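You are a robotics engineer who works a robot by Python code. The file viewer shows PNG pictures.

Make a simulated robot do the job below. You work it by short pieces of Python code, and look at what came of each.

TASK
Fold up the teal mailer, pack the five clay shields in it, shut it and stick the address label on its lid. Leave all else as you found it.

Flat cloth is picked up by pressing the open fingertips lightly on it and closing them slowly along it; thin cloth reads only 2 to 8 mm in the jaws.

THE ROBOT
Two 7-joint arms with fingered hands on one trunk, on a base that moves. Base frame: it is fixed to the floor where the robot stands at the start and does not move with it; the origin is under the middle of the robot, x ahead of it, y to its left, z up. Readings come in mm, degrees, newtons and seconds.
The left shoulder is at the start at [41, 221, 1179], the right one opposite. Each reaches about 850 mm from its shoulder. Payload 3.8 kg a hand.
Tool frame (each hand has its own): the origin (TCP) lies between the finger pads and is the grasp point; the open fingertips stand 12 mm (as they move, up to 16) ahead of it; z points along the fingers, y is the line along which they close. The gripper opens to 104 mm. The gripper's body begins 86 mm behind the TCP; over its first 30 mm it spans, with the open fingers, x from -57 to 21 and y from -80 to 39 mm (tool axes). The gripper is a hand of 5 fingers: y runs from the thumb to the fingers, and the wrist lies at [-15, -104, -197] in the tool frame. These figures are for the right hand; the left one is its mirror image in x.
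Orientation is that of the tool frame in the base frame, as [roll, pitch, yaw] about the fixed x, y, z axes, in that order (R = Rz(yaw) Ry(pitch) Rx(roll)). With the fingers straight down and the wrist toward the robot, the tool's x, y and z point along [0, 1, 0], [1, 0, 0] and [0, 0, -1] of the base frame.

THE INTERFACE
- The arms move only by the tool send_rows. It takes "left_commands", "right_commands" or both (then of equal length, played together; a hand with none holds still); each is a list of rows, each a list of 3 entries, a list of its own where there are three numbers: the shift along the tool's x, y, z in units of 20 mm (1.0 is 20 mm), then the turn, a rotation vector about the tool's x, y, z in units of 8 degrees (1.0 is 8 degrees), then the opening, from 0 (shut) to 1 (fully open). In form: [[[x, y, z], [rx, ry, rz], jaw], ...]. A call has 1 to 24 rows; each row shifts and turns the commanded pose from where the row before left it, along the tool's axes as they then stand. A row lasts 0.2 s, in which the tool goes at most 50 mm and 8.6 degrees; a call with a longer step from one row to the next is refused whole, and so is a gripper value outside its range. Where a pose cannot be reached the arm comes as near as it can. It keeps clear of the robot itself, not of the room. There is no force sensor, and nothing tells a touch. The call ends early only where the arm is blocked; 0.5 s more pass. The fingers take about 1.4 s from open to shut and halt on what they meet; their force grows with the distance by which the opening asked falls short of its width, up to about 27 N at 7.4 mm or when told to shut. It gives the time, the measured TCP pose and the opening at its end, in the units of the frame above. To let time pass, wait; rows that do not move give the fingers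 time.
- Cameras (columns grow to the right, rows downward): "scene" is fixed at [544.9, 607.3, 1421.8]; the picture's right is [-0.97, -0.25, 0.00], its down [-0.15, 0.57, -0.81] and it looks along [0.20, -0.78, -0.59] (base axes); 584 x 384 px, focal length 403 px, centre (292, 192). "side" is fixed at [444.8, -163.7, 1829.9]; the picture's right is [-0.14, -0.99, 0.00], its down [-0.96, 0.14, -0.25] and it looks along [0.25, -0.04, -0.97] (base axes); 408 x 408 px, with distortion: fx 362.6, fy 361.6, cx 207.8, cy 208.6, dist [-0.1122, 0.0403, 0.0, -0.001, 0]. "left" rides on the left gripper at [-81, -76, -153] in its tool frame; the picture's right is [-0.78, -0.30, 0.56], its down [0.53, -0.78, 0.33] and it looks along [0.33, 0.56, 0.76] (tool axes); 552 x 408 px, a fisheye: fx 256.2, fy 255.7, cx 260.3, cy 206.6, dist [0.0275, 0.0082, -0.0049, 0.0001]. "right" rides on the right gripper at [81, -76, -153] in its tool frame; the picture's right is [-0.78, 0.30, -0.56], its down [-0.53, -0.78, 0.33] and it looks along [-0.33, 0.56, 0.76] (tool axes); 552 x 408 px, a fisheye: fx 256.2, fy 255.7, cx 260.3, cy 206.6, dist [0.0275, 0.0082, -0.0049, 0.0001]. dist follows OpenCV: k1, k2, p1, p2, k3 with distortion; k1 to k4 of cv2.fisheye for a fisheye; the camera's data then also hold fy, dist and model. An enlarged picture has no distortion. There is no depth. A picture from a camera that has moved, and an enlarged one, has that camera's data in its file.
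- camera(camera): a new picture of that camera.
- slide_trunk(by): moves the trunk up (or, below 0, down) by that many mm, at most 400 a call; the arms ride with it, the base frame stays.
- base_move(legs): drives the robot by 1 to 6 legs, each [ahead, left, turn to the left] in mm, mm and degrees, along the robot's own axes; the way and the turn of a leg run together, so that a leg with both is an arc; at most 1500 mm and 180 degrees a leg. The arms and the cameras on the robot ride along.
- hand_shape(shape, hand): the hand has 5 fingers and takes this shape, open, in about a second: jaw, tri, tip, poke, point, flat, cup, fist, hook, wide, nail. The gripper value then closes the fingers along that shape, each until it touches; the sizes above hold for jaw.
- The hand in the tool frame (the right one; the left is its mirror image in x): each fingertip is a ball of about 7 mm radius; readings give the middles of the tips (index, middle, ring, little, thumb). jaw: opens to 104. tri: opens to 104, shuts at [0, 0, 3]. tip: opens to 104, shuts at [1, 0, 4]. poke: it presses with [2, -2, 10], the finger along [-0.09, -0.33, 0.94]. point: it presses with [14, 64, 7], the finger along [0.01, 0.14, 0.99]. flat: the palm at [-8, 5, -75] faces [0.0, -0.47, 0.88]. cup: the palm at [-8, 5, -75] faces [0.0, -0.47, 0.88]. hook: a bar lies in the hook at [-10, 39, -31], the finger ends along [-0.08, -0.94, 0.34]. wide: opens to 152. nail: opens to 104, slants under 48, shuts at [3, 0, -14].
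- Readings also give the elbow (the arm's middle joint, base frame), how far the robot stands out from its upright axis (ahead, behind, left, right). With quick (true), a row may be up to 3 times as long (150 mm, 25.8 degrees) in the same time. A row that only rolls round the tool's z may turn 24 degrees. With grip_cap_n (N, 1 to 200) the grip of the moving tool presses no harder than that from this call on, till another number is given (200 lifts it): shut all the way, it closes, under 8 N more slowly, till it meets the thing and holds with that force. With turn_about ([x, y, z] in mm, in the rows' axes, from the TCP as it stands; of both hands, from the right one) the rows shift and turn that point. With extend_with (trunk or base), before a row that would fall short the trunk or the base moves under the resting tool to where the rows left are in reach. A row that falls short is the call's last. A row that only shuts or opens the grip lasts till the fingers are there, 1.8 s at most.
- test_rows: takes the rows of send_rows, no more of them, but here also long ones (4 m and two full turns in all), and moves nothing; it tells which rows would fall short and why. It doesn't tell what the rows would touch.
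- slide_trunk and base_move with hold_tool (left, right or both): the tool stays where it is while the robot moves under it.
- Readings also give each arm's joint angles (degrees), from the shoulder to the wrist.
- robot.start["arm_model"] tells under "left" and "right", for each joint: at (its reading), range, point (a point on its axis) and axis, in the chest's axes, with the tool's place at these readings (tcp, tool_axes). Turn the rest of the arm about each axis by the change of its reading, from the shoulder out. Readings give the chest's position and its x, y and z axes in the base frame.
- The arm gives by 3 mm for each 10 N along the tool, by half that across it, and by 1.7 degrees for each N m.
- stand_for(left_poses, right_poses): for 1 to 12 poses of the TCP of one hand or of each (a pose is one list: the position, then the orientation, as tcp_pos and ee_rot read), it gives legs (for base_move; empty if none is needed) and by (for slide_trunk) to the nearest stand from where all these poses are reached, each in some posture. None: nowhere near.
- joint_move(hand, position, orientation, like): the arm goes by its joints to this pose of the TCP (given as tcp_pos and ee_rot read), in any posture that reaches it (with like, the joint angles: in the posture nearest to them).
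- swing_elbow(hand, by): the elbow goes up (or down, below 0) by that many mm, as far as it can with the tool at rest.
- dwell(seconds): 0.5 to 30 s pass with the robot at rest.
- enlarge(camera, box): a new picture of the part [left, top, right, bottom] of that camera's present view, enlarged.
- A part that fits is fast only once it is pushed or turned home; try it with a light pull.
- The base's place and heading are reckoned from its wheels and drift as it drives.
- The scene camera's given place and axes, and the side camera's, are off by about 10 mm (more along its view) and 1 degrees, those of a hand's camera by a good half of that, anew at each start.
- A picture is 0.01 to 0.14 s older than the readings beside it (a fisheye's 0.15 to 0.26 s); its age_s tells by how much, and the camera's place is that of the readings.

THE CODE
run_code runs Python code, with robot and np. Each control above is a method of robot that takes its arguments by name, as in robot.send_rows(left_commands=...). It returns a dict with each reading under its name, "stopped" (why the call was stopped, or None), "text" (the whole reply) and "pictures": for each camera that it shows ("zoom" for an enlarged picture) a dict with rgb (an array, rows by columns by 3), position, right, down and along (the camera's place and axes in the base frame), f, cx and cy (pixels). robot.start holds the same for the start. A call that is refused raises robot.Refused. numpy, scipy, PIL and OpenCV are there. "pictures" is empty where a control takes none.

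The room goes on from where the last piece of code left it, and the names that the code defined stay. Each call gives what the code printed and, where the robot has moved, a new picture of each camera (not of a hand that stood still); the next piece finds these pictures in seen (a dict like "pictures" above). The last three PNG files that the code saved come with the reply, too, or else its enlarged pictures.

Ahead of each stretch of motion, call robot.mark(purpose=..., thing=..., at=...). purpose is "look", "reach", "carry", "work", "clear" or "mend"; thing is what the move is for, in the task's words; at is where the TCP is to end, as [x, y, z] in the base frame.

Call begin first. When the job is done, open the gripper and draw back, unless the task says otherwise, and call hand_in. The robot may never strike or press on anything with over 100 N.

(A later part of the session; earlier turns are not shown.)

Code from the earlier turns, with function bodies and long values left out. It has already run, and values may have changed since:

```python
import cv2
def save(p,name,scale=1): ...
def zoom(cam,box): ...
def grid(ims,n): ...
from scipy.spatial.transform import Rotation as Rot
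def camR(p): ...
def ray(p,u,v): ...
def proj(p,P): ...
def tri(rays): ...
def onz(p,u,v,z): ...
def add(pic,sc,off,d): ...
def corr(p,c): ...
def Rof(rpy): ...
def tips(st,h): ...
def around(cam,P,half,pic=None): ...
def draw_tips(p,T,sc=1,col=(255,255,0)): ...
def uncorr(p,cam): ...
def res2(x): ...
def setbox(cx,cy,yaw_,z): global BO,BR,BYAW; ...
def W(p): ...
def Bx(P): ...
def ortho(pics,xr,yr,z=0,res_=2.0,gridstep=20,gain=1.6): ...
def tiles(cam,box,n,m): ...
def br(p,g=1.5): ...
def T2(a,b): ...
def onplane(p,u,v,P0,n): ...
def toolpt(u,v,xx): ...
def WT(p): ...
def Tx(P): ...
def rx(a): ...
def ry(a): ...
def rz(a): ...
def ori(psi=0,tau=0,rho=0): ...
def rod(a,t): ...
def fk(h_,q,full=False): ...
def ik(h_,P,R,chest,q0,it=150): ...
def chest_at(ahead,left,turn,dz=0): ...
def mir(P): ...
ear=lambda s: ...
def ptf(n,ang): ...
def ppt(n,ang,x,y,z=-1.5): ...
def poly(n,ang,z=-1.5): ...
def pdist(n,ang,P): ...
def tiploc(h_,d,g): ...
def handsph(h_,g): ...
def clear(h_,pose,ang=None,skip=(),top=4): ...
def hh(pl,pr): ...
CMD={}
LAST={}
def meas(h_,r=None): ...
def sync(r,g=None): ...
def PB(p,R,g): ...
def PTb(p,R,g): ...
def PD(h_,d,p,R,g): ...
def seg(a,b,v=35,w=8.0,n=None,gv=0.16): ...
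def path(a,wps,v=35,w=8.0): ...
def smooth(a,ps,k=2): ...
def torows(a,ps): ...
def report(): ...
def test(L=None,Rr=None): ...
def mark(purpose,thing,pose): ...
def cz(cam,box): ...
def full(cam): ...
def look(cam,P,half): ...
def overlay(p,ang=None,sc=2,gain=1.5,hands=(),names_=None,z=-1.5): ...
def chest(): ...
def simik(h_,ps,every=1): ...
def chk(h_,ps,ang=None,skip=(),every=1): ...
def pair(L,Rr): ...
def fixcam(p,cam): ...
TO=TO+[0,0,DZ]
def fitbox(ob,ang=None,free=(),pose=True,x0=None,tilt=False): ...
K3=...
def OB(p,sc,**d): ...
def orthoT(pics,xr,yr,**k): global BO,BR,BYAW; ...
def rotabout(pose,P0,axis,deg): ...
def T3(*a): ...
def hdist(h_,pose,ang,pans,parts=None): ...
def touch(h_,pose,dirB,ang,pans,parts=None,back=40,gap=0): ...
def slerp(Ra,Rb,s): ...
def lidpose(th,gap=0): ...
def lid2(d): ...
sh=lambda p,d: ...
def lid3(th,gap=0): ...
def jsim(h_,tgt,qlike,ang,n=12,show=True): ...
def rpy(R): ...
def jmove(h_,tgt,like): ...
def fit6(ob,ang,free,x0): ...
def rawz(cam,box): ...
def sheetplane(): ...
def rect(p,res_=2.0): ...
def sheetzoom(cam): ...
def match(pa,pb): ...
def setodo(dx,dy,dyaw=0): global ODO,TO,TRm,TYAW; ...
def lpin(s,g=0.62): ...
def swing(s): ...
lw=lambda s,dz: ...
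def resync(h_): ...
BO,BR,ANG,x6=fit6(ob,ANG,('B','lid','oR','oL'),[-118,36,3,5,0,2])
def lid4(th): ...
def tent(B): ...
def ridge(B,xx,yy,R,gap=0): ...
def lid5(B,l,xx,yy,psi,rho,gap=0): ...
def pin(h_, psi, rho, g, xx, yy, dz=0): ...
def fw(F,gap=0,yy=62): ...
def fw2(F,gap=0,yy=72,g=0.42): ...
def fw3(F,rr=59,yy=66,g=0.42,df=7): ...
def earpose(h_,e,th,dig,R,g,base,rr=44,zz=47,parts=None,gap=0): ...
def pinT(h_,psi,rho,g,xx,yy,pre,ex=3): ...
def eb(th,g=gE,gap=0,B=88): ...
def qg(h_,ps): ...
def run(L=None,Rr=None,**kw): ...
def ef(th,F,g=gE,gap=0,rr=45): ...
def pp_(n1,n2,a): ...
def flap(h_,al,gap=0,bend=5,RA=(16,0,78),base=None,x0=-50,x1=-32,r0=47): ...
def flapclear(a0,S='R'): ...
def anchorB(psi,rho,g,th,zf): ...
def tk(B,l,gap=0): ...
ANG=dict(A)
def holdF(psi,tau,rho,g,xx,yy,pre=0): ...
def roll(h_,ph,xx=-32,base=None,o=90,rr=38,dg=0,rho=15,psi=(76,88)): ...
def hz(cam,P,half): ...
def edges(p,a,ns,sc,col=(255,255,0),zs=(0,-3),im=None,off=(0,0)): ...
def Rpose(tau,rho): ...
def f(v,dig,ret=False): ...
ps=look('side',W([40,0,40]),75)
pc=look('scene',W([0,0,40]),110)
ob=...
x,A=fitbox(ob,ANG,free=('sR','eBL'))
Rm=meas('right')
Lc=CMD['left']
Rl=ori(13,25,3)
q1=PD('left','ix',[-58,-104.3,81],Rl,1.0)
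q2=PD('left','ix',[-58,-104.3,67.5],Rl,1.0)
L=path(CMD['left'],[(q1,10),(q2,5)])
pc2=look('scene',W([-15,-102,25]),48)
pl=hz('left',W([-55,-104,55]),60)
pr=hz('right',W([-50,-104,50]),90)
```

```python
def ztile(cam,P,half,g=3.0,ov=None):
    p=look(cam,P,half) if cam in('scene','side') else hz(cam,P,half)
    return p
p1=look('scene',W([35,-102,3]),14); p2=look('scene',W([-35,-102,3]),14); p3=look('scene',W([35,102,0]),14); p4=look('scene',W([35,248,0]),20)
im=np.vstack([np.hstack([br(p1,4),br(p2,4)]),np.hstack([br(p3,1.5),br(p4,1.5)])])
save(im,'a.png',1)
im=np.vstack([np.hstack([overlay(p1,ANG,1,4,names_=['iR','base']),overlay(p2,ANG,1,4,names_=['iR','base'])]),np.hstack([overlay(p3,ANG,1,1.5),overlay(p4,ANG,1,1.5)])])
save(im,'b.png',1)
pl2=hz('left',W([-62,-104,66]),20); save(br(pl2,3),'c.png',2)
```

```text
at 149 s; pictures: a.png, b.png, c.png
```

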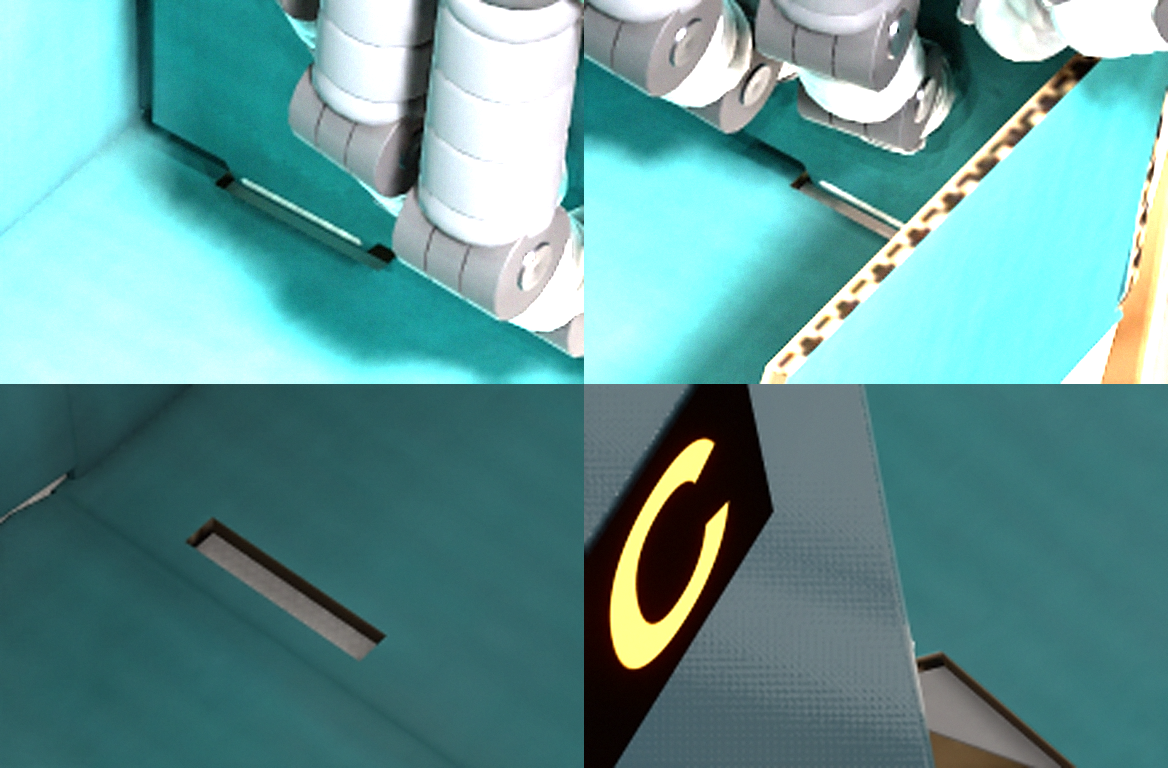

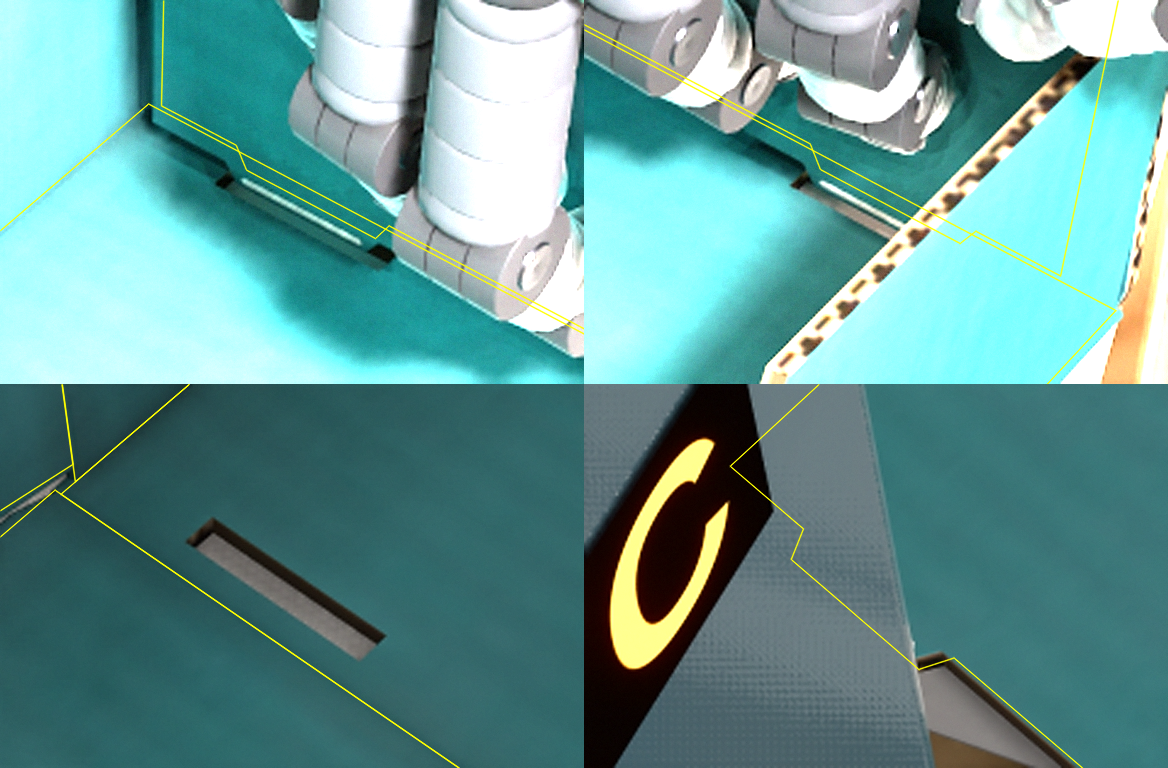

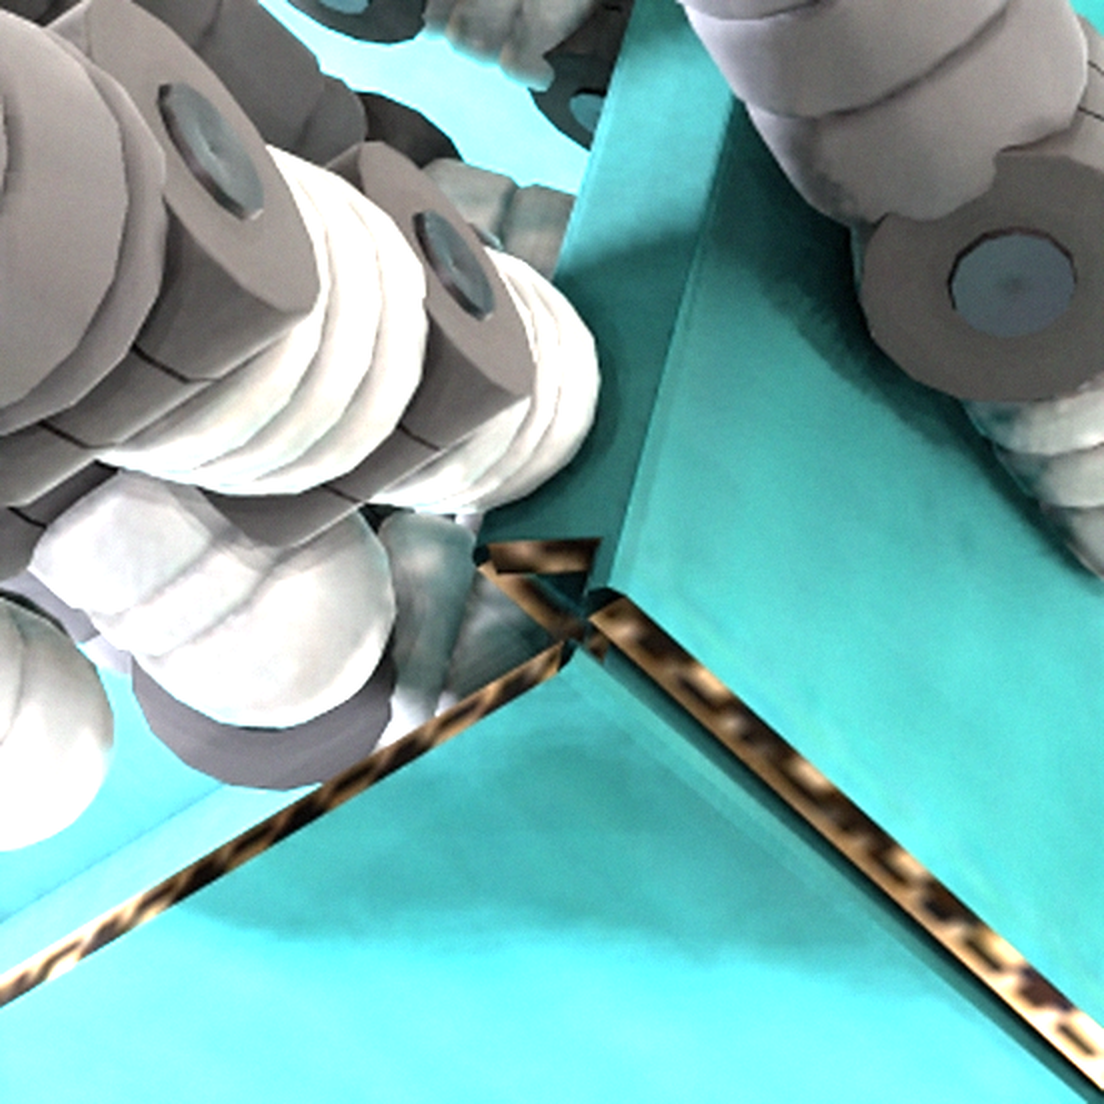

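```python
print(Bx(p1['position']),p1['f'])
def crop(p,box,g,sc):
    im=br(p,g)[box[1]:box[3],box[0]:box[2]]; return cv2.resize(im,None,fx=sc,fy=sc,interpolation=cv2.INTER_CUBIC)
# average several frames for less grain
def avg(cam,P,half,n=4):
    ps_=[look(cam,P,half) for _ in range(n)]; p=dict(ps_[0]); p['rgb']=np.mean([q['rgb'] for q in ps_],0).astype(np.uint8); return p
p1=avg('scene',W([35,-102,3]),14); p3=avg('scene',W([35,102,0]),14)
save(crop(p1,(130,100,420,290),4.5,4),'a.png',1); save(crop(p3,(150,100,440,290),1.8,4),'b.png',1)
```

```text
[-325.6  470.1  608.3] 6455.0
at 149 s; pictures: a.png, b.png
```

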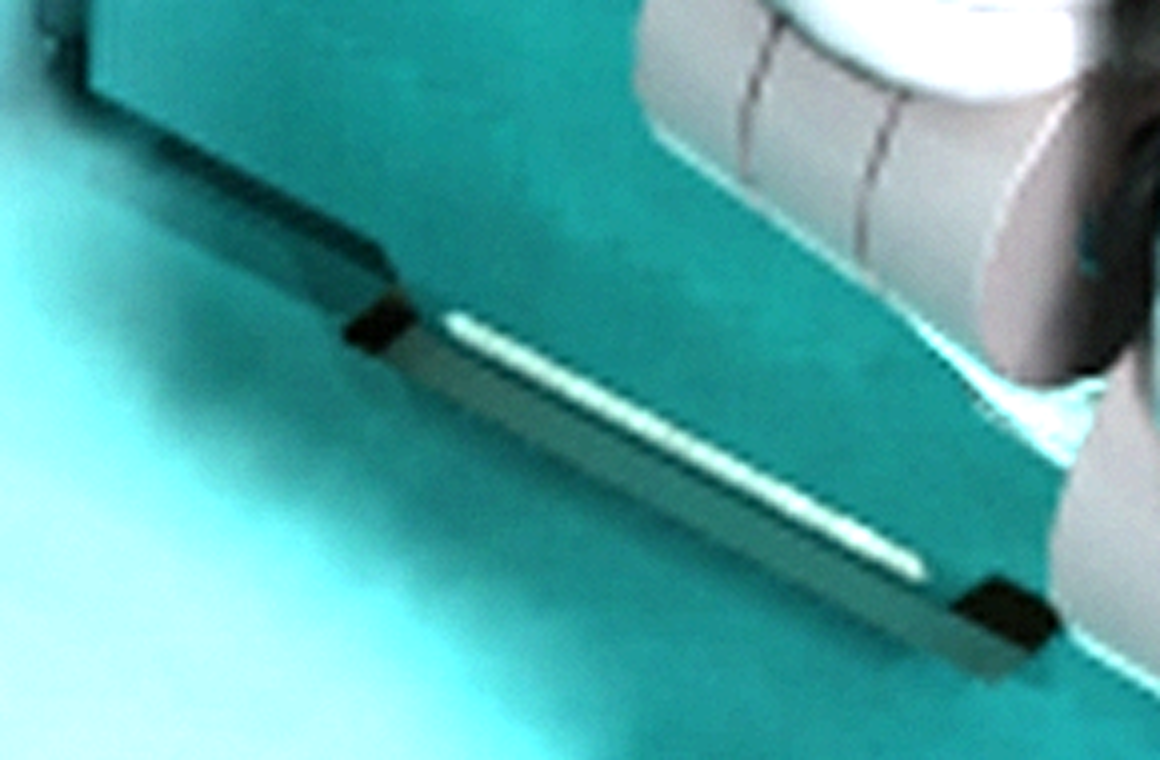

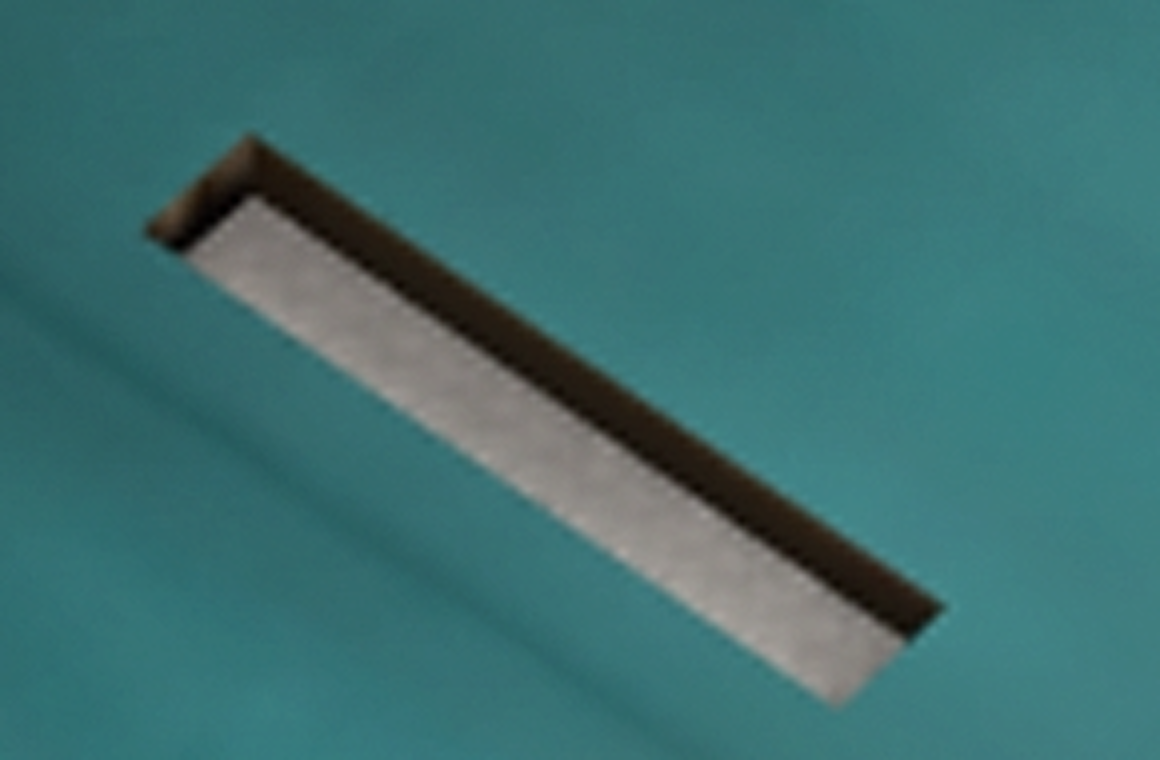

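```python
def bray(p,u,v):
    d=p['along']+p['right']*(u-p['cx'])/p['f']+p['down']*(v-p['cy'])/p['f']
    o=Bx(p['position']); return o,BR.T@d
def atz(p,u,v,z=0): o,d=bray(p,u,v); return o+d*(z-o[2])/d[2]
def atx(p,u,v,x): o,d=bray(p,u,v); return o+d*(x-o[0])/d[0]
def aty(p,u,v,y): o,d=bray(p,u,v); return o+d*(y-o[1])/d[1]
c=lambda u,v:(130+u/4,100+v/4); c3=lambda u,v:(150+u/4,100+v/4)
print('left slot',[atz(p3,*c3(*q)) for q in [(140,232),(250,132),(947,606),(837,712)]])
S=np.array([atz(p1,*c(*q)) for q in [(340,335),(398,288),(1062,621),(995,688)]]); print('right slot',S)
xc=(S[0,0]+S[2:,0].mean())/2; print(xc)
a=atz(p1,*c(443,318)); b=atz(p1,*c(928,574)); print(a,b)
for y in (-97,-98,-99,-100,-101,-102,-103):
    a=aty(p1,*c(443,318),y); b=aty(p1,*c(928,574),y); print(y,(a+b)/2,a[0]-b[0],'wall corner',aty(p1,*c(92,88),y),'shoulder',aty(p1,*c(378,243),y),'tab corners',aty(p1,*c(420,322),y),aty(p1,*c(950,605),y))
```

```text
left slot [array([ 49.5, 105.2,   0. ]), array([ 49.5, 100.3,   0. ]), array([ 21.4, 100.3,   0. ]), array([ 21.3, 105.3,   0. ])]
right slot [[  48.8  -99.4    0. ]
 [  48.7 -102.7    0. ]
 [  20.9 -103.6    0. ]
 [  20.8  -99.3    0. ]]
34.83263955872975
[  46.6 -102.5    0. ] [  25.9 -102.5    0. ]
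-97 [ 32.7 -97.    5.9] 20.524995665207314 wall corner [ 58.3 -97.    7.8] shoulder [ 45.9 -97.    7.6] tab corners [ 43.9 -97.    5.1] [ 21.5 -97.    5. ]
-98 [ 33.4 -98.    4.8] 20.56118599577559 wall corner [ 58.9 -98.    6.7] shoulder [ 46.6 -98.    6.6] tab corners [ 44.6 -98.    4. ] [ 22.1 -98.    4. ]
-99 [ 34.  -99.    3.7] 20.597376326343863 wall corner [ 59.6 -99.    5.7] shoulder [ 47.2 -99.    5.5] tab corners [ 45.2 -99.    3. ] [ 22.7 -99.    2.9]
-100 [  34.6 -100.     2.7] 20.633566656912194 wall corner [  60.3 -100.     4.6] shoulder [  47.9 -100.     4.5] tab corners [  45.9 -100.     1.9] [  23.3 -100.     1.8]
-101 [  35.3 -101.     1.6] 20.669756987480525 wall corner [  61.  -101.     3.6] shoulder [  48.5 -101.     3.4] tab corners [  46.5 -101.     0.8] [  23.9 -101.     0.8]
-102 [  35.9 -102.     0.5] 20.7059473180488 wall corner [  61.7 -102.     2.5] shoulder [  49.2 -102.     2.3] tab corners [  47.2 -102.    -0.2] [  24.5 -102.    -0.3]
-103 [  36.5 -103.    -0.5] 20.74213764861713 wall corner [  62.3 -103.     1.4] shoulder [  49.8 -103.     1.3] tab corners [  47.8 -103.    -1.3] [  25.2 -103.    -1.3]
at 149 s; pictures: none, as the robot has not moved
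```

```python
q3=PD('left','ix',[-59,-104.3,56],Rl,1.0)
L=path(CMD['left'],[(q3,4)])
mark('work','mailer: press the top of the right wall down so its tabs click',q3)
r=run(L,None)
print(Bx(tips(LAST['r'],'left')),Bx(tips(LAST['r'],'right')))
p1=avg('scene',W([35,-102,3]),14,2); p2=avg('scene',W([-35,-102,3]),14,2)
save(np.hstack([br(p1,4),br(p2,4)]),'a.png',1)
pl2=hz('left',W([-62,-104,66]),30); save(br(pl2,3),'c.png',2)
```

```text
left tcpB [-110.9 -113.8   41.8] err [ 2.4 -4.3  7.8] rot [ 0.1 -2.  -0.2] gap 100.0 q [  91.   14. -122.  110.    8.  -83.  116.] elbT [-365.  292.  336.]
right tcpB [ -29.3 -104.9   33.4] err [1.3 1.2 9.4] rot [ 0.4 -0.8 -0.1] gap 8.1 q [ 53.  19. -42.  75.  57. -79. -36.] elbT [-431. -274.  198.]
[[ -52.4 -110.3   71.5]
 [ -60.1  -92.2   65.6]
 [ -64.4  -75.2   69.6]
 [ -78.8  -64.3   85.4]
 [-161.6 -124.4   13.8]] [[ -38.6  -97.3   28.4]
 [ -18.2  -96.7   30.2]
 [  -2.4  -96.8   33.4]
 [  14.2  -95.2   45.5]
 [ -29.  -115.1   33.4]]
at 150 s; pictures: scene, left, side, a.png, c.png
```

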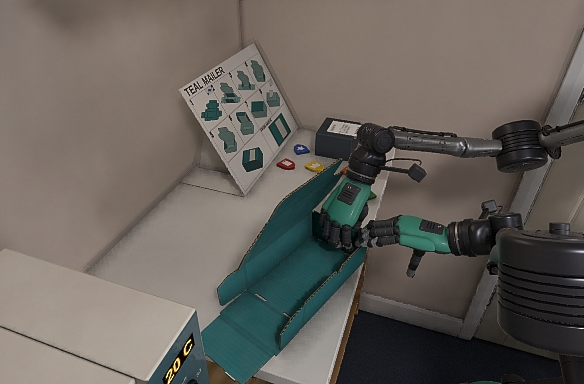

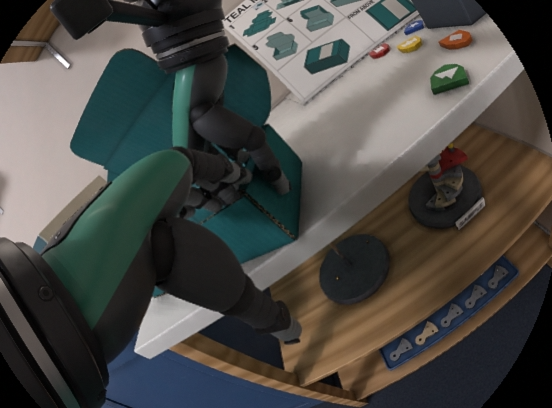

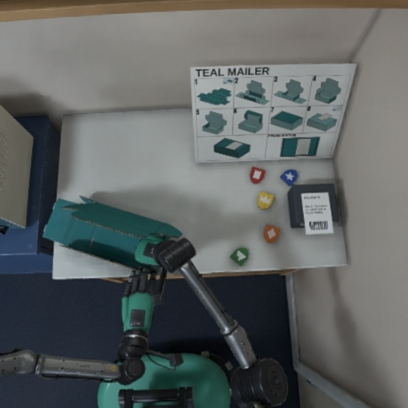

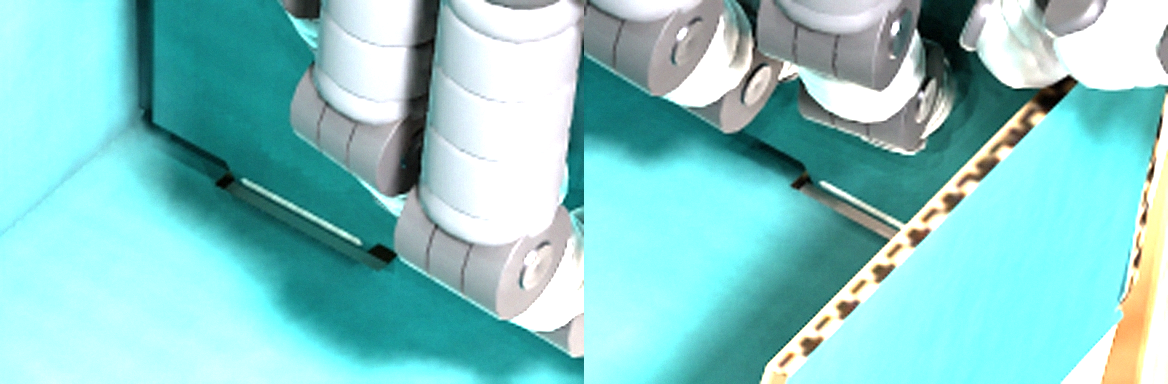

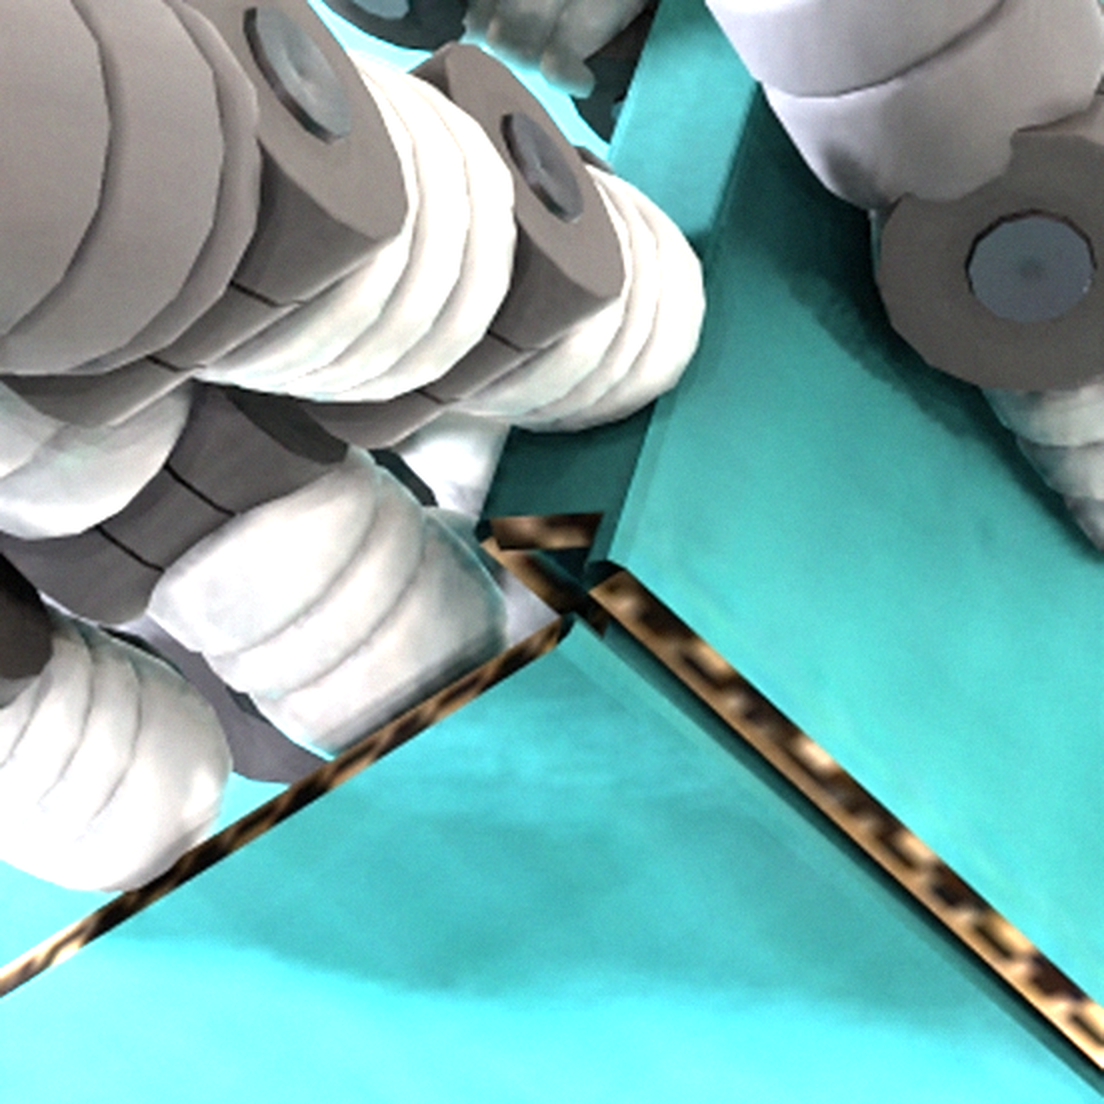

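```python
q1=PD('left','ix',[-57,-101.5,77],Rl,1.0); q2=PD('left','ix',[-57,-101,72],Rl,1.0); q3=PD('left','ix',[-58,-99.5,60],Rl,1.0)
Rm=meas('right'); print(hh(q3,(Rm[0],Rm[1],0.1)))
L=path(CMD['left'],[(q1,11),(q2,5),(q3,4)])
mark('mend','mailer: set the finger back on the ridge of the right wall and press',q3)
r=run(L,None)
print(Bx(tips(LAST['r'],'left')))
p1=avg('scene',W([35,-102,3]),14,2); p2=avg('scene',W([-35,-102,3]),14,2)
save(np.hstack([br(p1,4),br(p2,4)]),'a.png',1)
pl2=hz('left',W([-62,-104,66]),30); save(br(pl2,3),'c.png',2)
```

```text
(11.4, 'rg2', 'ix0')
left tcpB [-111.2 -112.2   46.3] err [ 1.1 -7.5  8.3] rot [ 0.2 -2.1 -0.9] gap 99.1 q [  92.   15. -122.  111.    9.  -82.  115.] elbT [-366.  293.  342.]
right tcpB [ -30.5 -106.3   30.9] err [ 0.1 -0.2  6.9] rot [ 0.4 -0.8 -0.1] gap 8.0 q [ 53.  19. -42.  75.  57. -79. -36.] elbT [-436. -275.  195.]
[[ -57.7 -107.8   69.7]
 [ -60.2  -91.2   70.2]
 [ -64.3  -74.2   74.2]
 [ -78.6  -63.2   90. ]
 [-162.  -121.4   16.8]]
at 152 s; pictures: scene, left, side, a.png, c.png
```

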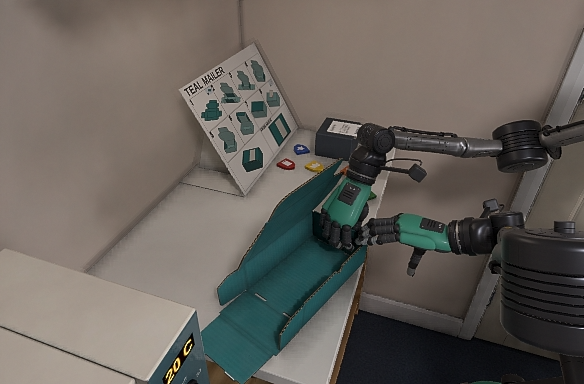

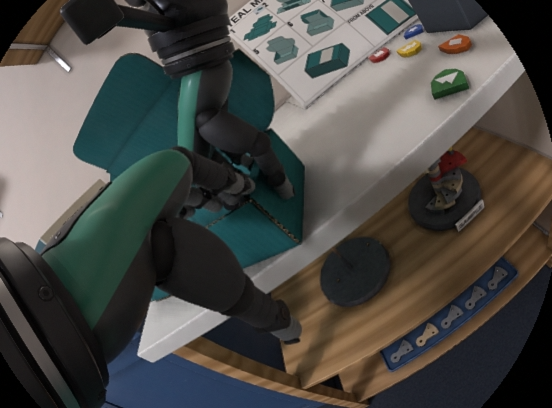

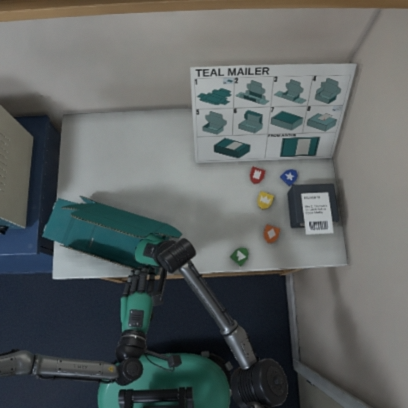

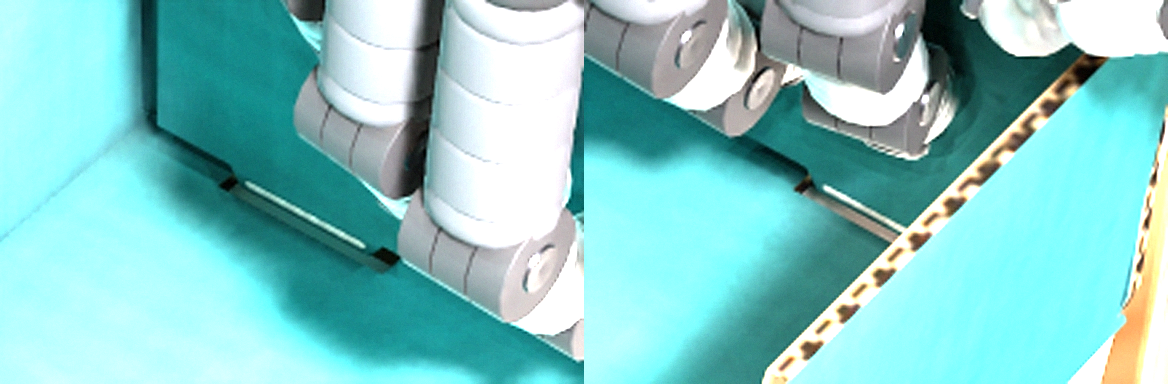

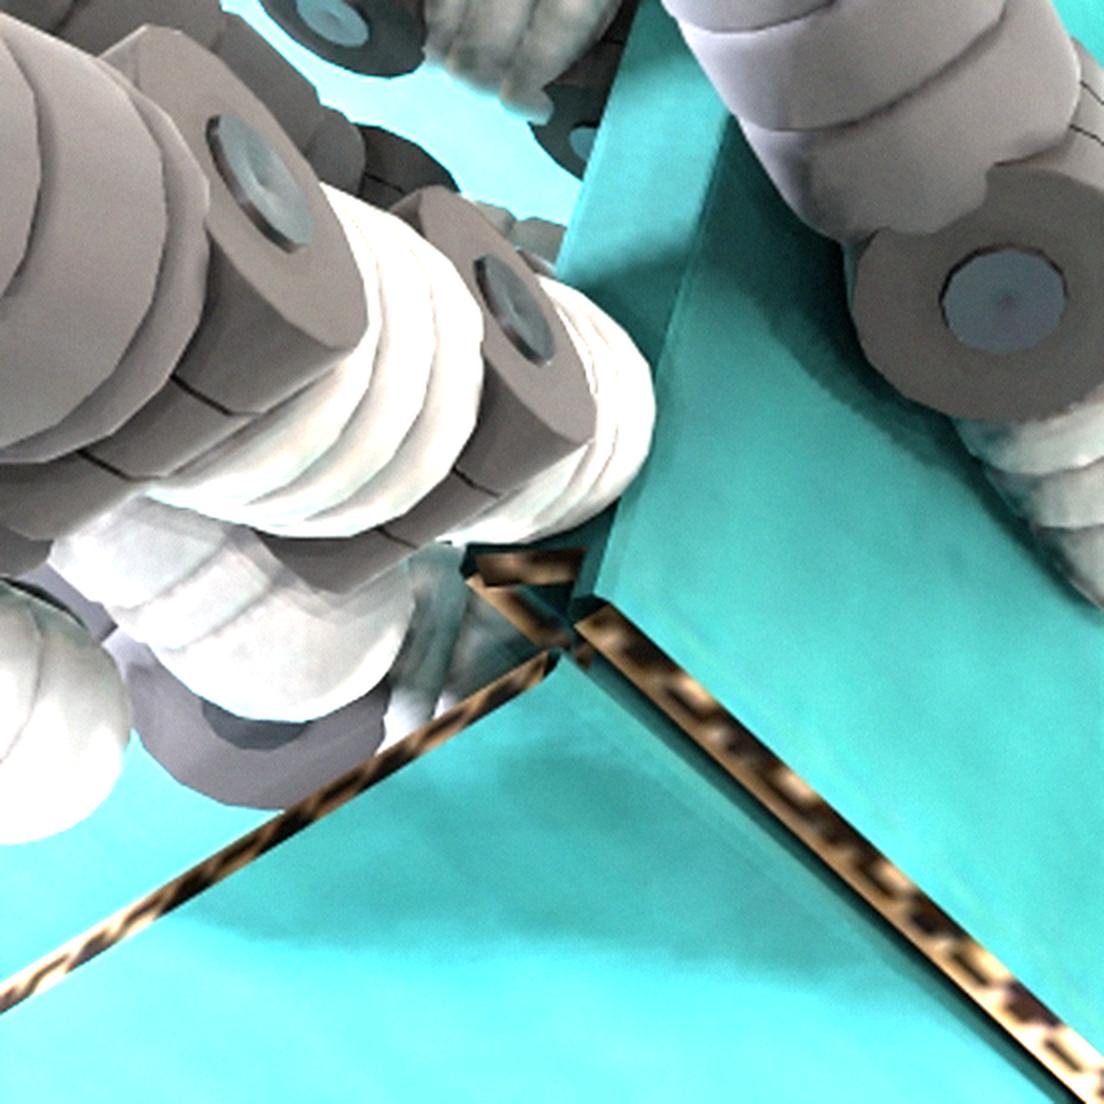

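```python
print(LAST['r']['text']); print(LAST['r']['stopped']); print(Bx(tips(LAST['r'],'right')))
print([ (j['range']) for j in robot.start['arm_model']['left']['joints']] if 'joints' in robot.start['arm_model']['left'] else robot.start['arm_model']['left'])
pc=look('scene',W([-60,-100,90]),50); save(br(pc,2),'a.png',2)
ps=look('side',W([-80,-110,110]),45); save(br(ps,2),'b.png',2)
save(br(full('right'),1.5),'c.png',2)
```

```text
t: 152.4
left_tcp_pos: [495.0, -23.4, 850.5]
left_ee_rot: [152.9, -2.7, 77.3]
left_finger_gap: 99.1
left_shape: jaw
left_fingertips: [[-5.9, 58.2, 3.2], [10.8, 59.0, 3.9], [28.5, 60.1, 0.9], [43.0, 56.6, -17.9], [0.4, -59.4, 2.8]]
left_joint angles: [92.3, 15.0, -121.7, 111.2, 8.6, -82.5, 115.3]
left_elbow: [376.6, 305.1, 1145.7]
right_tcp_pos: [570.7, -52.0, 835.1]
right_ee_rot: [-170.4, 0.8, 153.6]
right_finger_gap: 8.0
right_shape: jaw
right_fingertips: [[9.6, 8.1, 3.6], [-10.8, 8.9, 1.9], [-26.6, 8.7, -1.1], [-43.4, 8.8, -13.1], [1.0, -11.1, 2.0]]
right_joint angles: [52.6, 18.7, -42.3, 75.4, 57.1, -79.4, -35.8]
right_elbow: [254.4, -254.1, 999.4]
left joints allow a turn about the tool's z of: [210.0, -90.0]
trunk travel left (down, up): [-255.0, 202.0]
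robot x, y, heading: [23.6, 65.9, -5.5]
stands out: [625.0, 363.0, 343.0, 375.0]
chest position: [23.7, 66.4, 1183.3]
chest axes: [[0.99, -0.0952, -0.1044], [0.0958, 0.9954, 0.0005], [0.1039, -0.0105, 0.9945]]
None
[[ -39.8  -98.6   25.9]
 [ -19.4  -98.1   27.7]
 [  -3.7  -98.2   30.9]
 [  13.   -96.5   43. ]
 [ -31.8 -117.5   30.8]]
{'at': [60.58, 8.69, -41.03, 88.63, 17.85, -96.25, 40.49], 'range': [[-66.0, 170.0], [-23.0, 147.0], [-147.0, 147.0], [2.0, 144.0], [-164.0, 164.0], [-115.0, 115.0], [-172.0, 172.0]], 'point': [[39.7, 152.2, 0.2], [39.7, 221.2, 0.2], [115.2, 234.5, -42.3], [304.7, 246.1, -123.5], [379.9, 183.4, -75.7], [486.4, 39.5, 57.4], [524.0, 39.5, 17.3]], 'axis': [[0.0, -1.0, 0.0001], [0.4909, 0.0001, 0.8712], [-0.8612, -0.151, 0.4853], [-0.223, -0.7457, -0.6278], [-0.4773, 0.6451, -0.5967], [-0.4729, -0.7609, -0.4443], [-0.6843, -0.0006, 0.7292]], 'slides': [False, False, False, False, False, False, False], 'tcp': [611.5, 24.6, -127.4], 'tool_axes': [[-0.0008, 1.0, 0.0], [0.9942, 0.0007, 0.1077], [0.1077, 0.0001, -0.9942]]}
at 152 s; pictures: a.png, b.png, c.png
```

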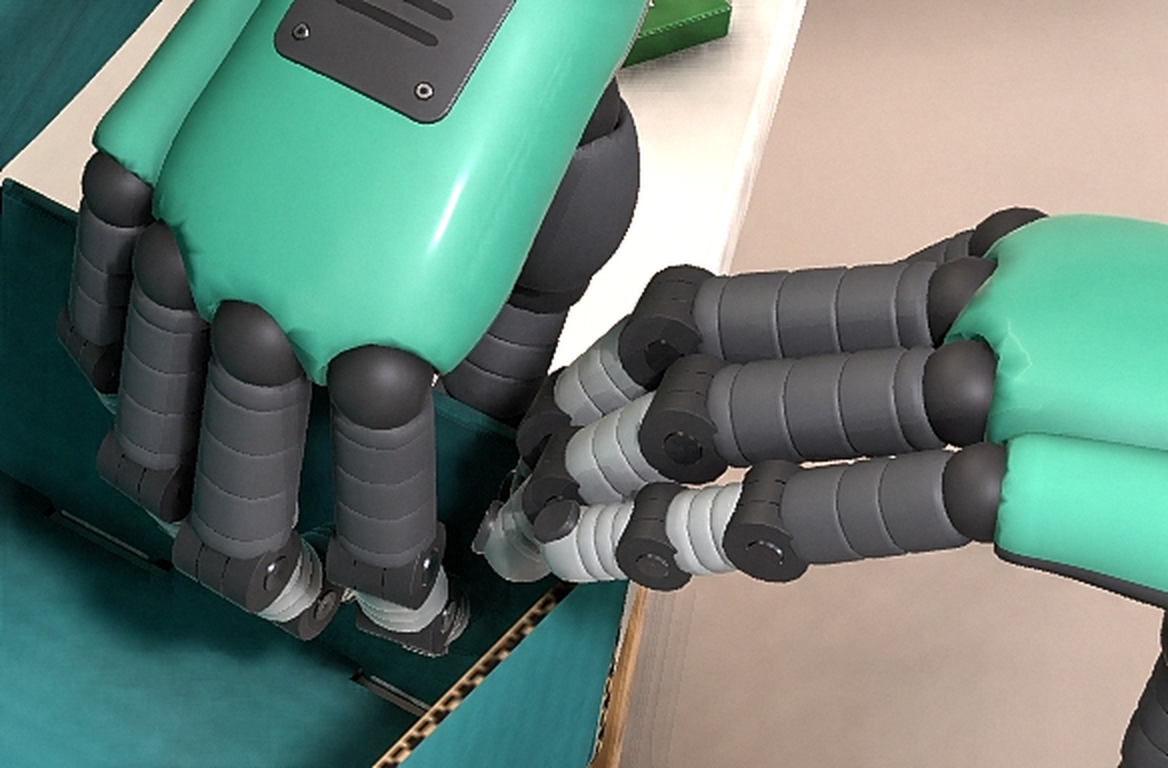

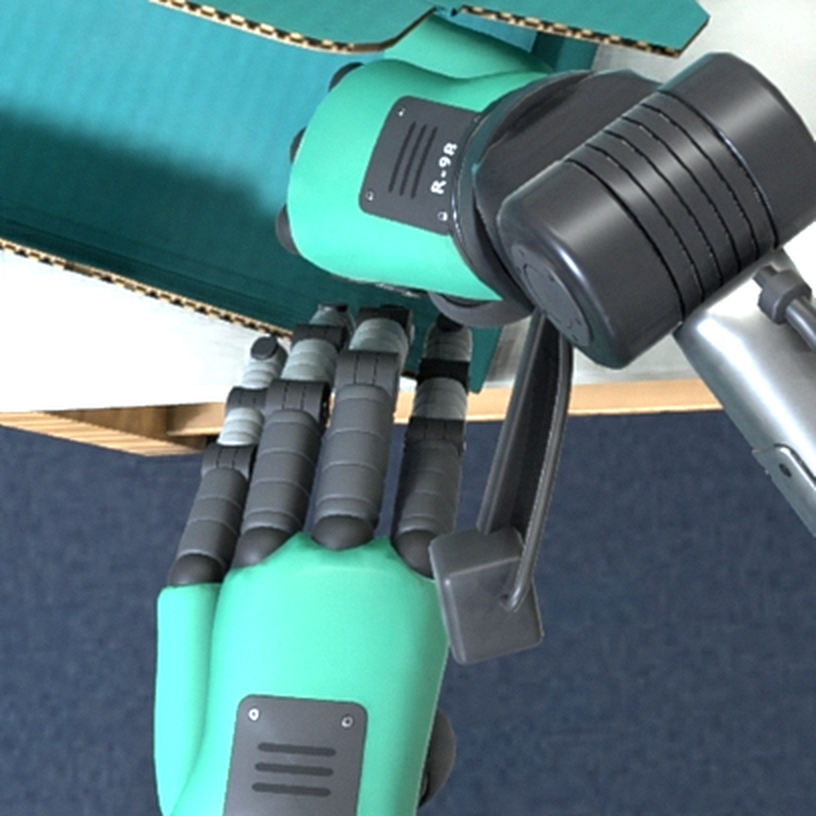

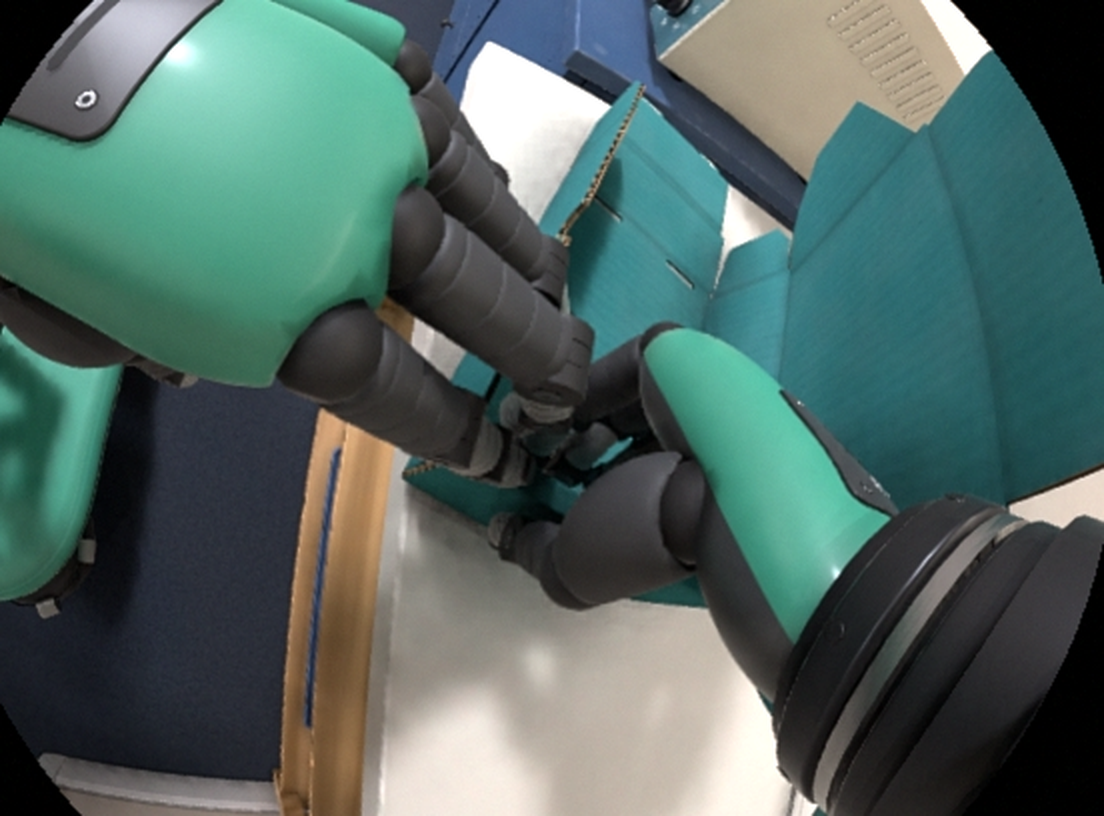

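```python
c_=CMD['right']; q=(c_[0]+[0,0,3.0],c_[1],0.0)
mark('work','mailer: ease the pinch so the right inner wall can drop into its slots',q)
r=run(None,path(c_,[(q,1)]),grip_cap_n=5)
print(Bx(tips(LAST['r'],'left'))[0],Bx(tips(LAST['r'],'right')))
p1=avg('scene',W([35,-102,3]),14,2); p2=avg('scene',W([-35,-102,3]),14,2)
save(np.hstack([br(p1,4),br(p2,4)]),'a.png',1)
pl2=hz('left',W([-62,-104,66]),30); save(br(pl2,3),'c.png',2)
```

```text
left tcpB [-111.6 -109.5   44.4] err [ 0.8 -4.8  6.4] rot [ 0.2 -1.9 -0.8] gap 99.9 q [  92.   15. -122.  111.    9.  -82.  115.] elbT [-366.  293.  342.]
right tcpB [ -31.8 -105.1   30.2] err [-1.2  1.   3.2] rot [ 0.2 -0.5  0.2] gap 11.0 q [ 52.  19. -42.  75.  57. -80. -36.] elbT [-433. -275.  195.]
[ -57.7 -104.2   69.5] [[ -36.9  -96.    25.8]
 [ -20.7  -95.    26.6]
 [  -3.7  -95.6   29.1]
 [  10.1  -94.7   40.3]
 [ -31.3 -115.7   29.9]]
at 154 s; pictures: scene, right, side, a.png, c.png
```

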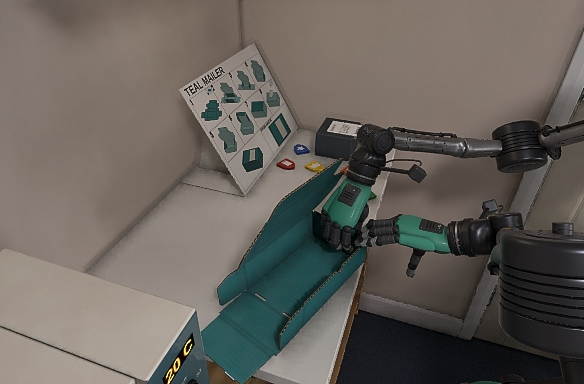

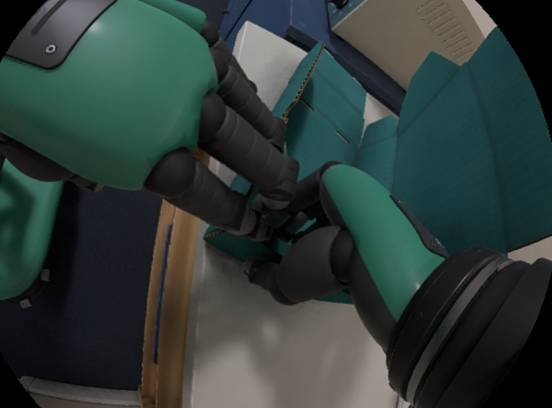

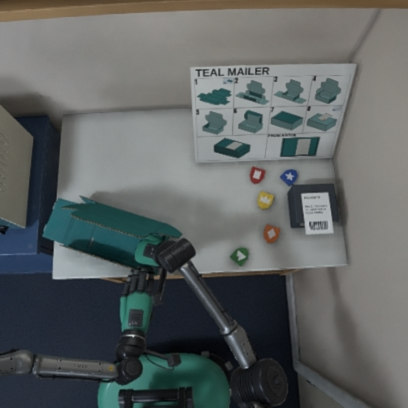

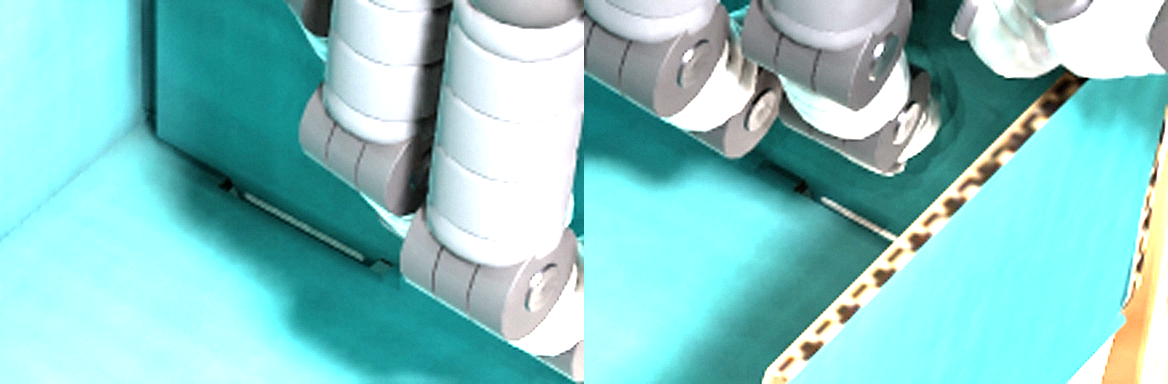

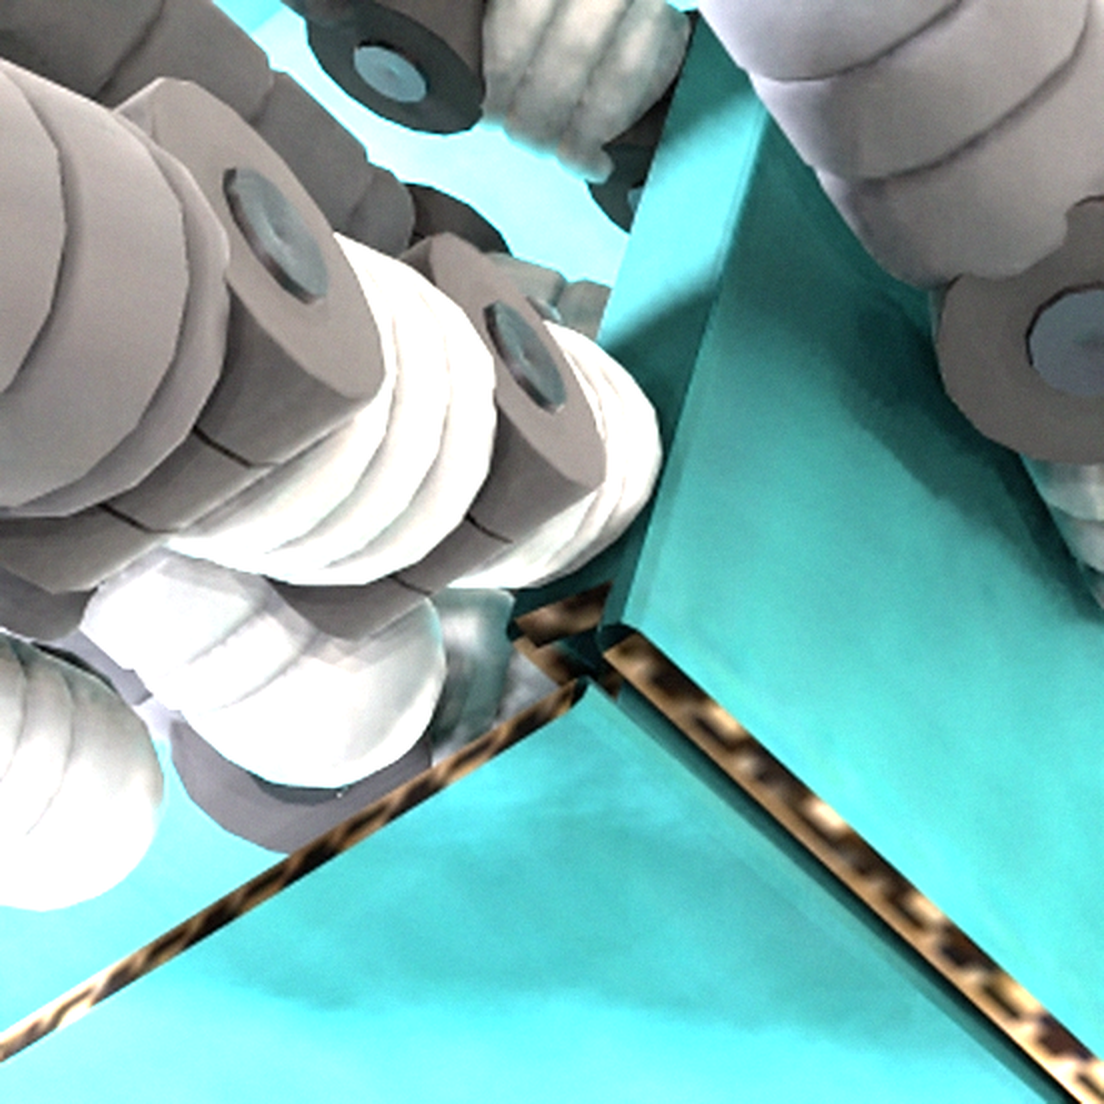

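```python
print(LAST['r']['text'][:200])
p1=avg('scene',W([35,-102,3]),14,4); p2=avg('scene',W([-35,-102,3]),14,4)
save(crop(p1,(130,100,420,290),4.5,4),'a.png',1); save(crop(p2,(130,100,420,290),4.5,4),'b.png',1)
```

```text
t: 153.5
left_tcp_pos: [495.8, -20.8, 848.6]
left_ee_rot: [153.1, -2.8, 77.4]
left_finger_gap: 99.9
left_shape: jaw
left_fingertips: [[-5.1, 59.4, 1.7], [10.8, 59.0, 3.9], [28.5, 60.1, 0.9], [43.0, 56
at 154 s; pictures: a.png, b.png
```

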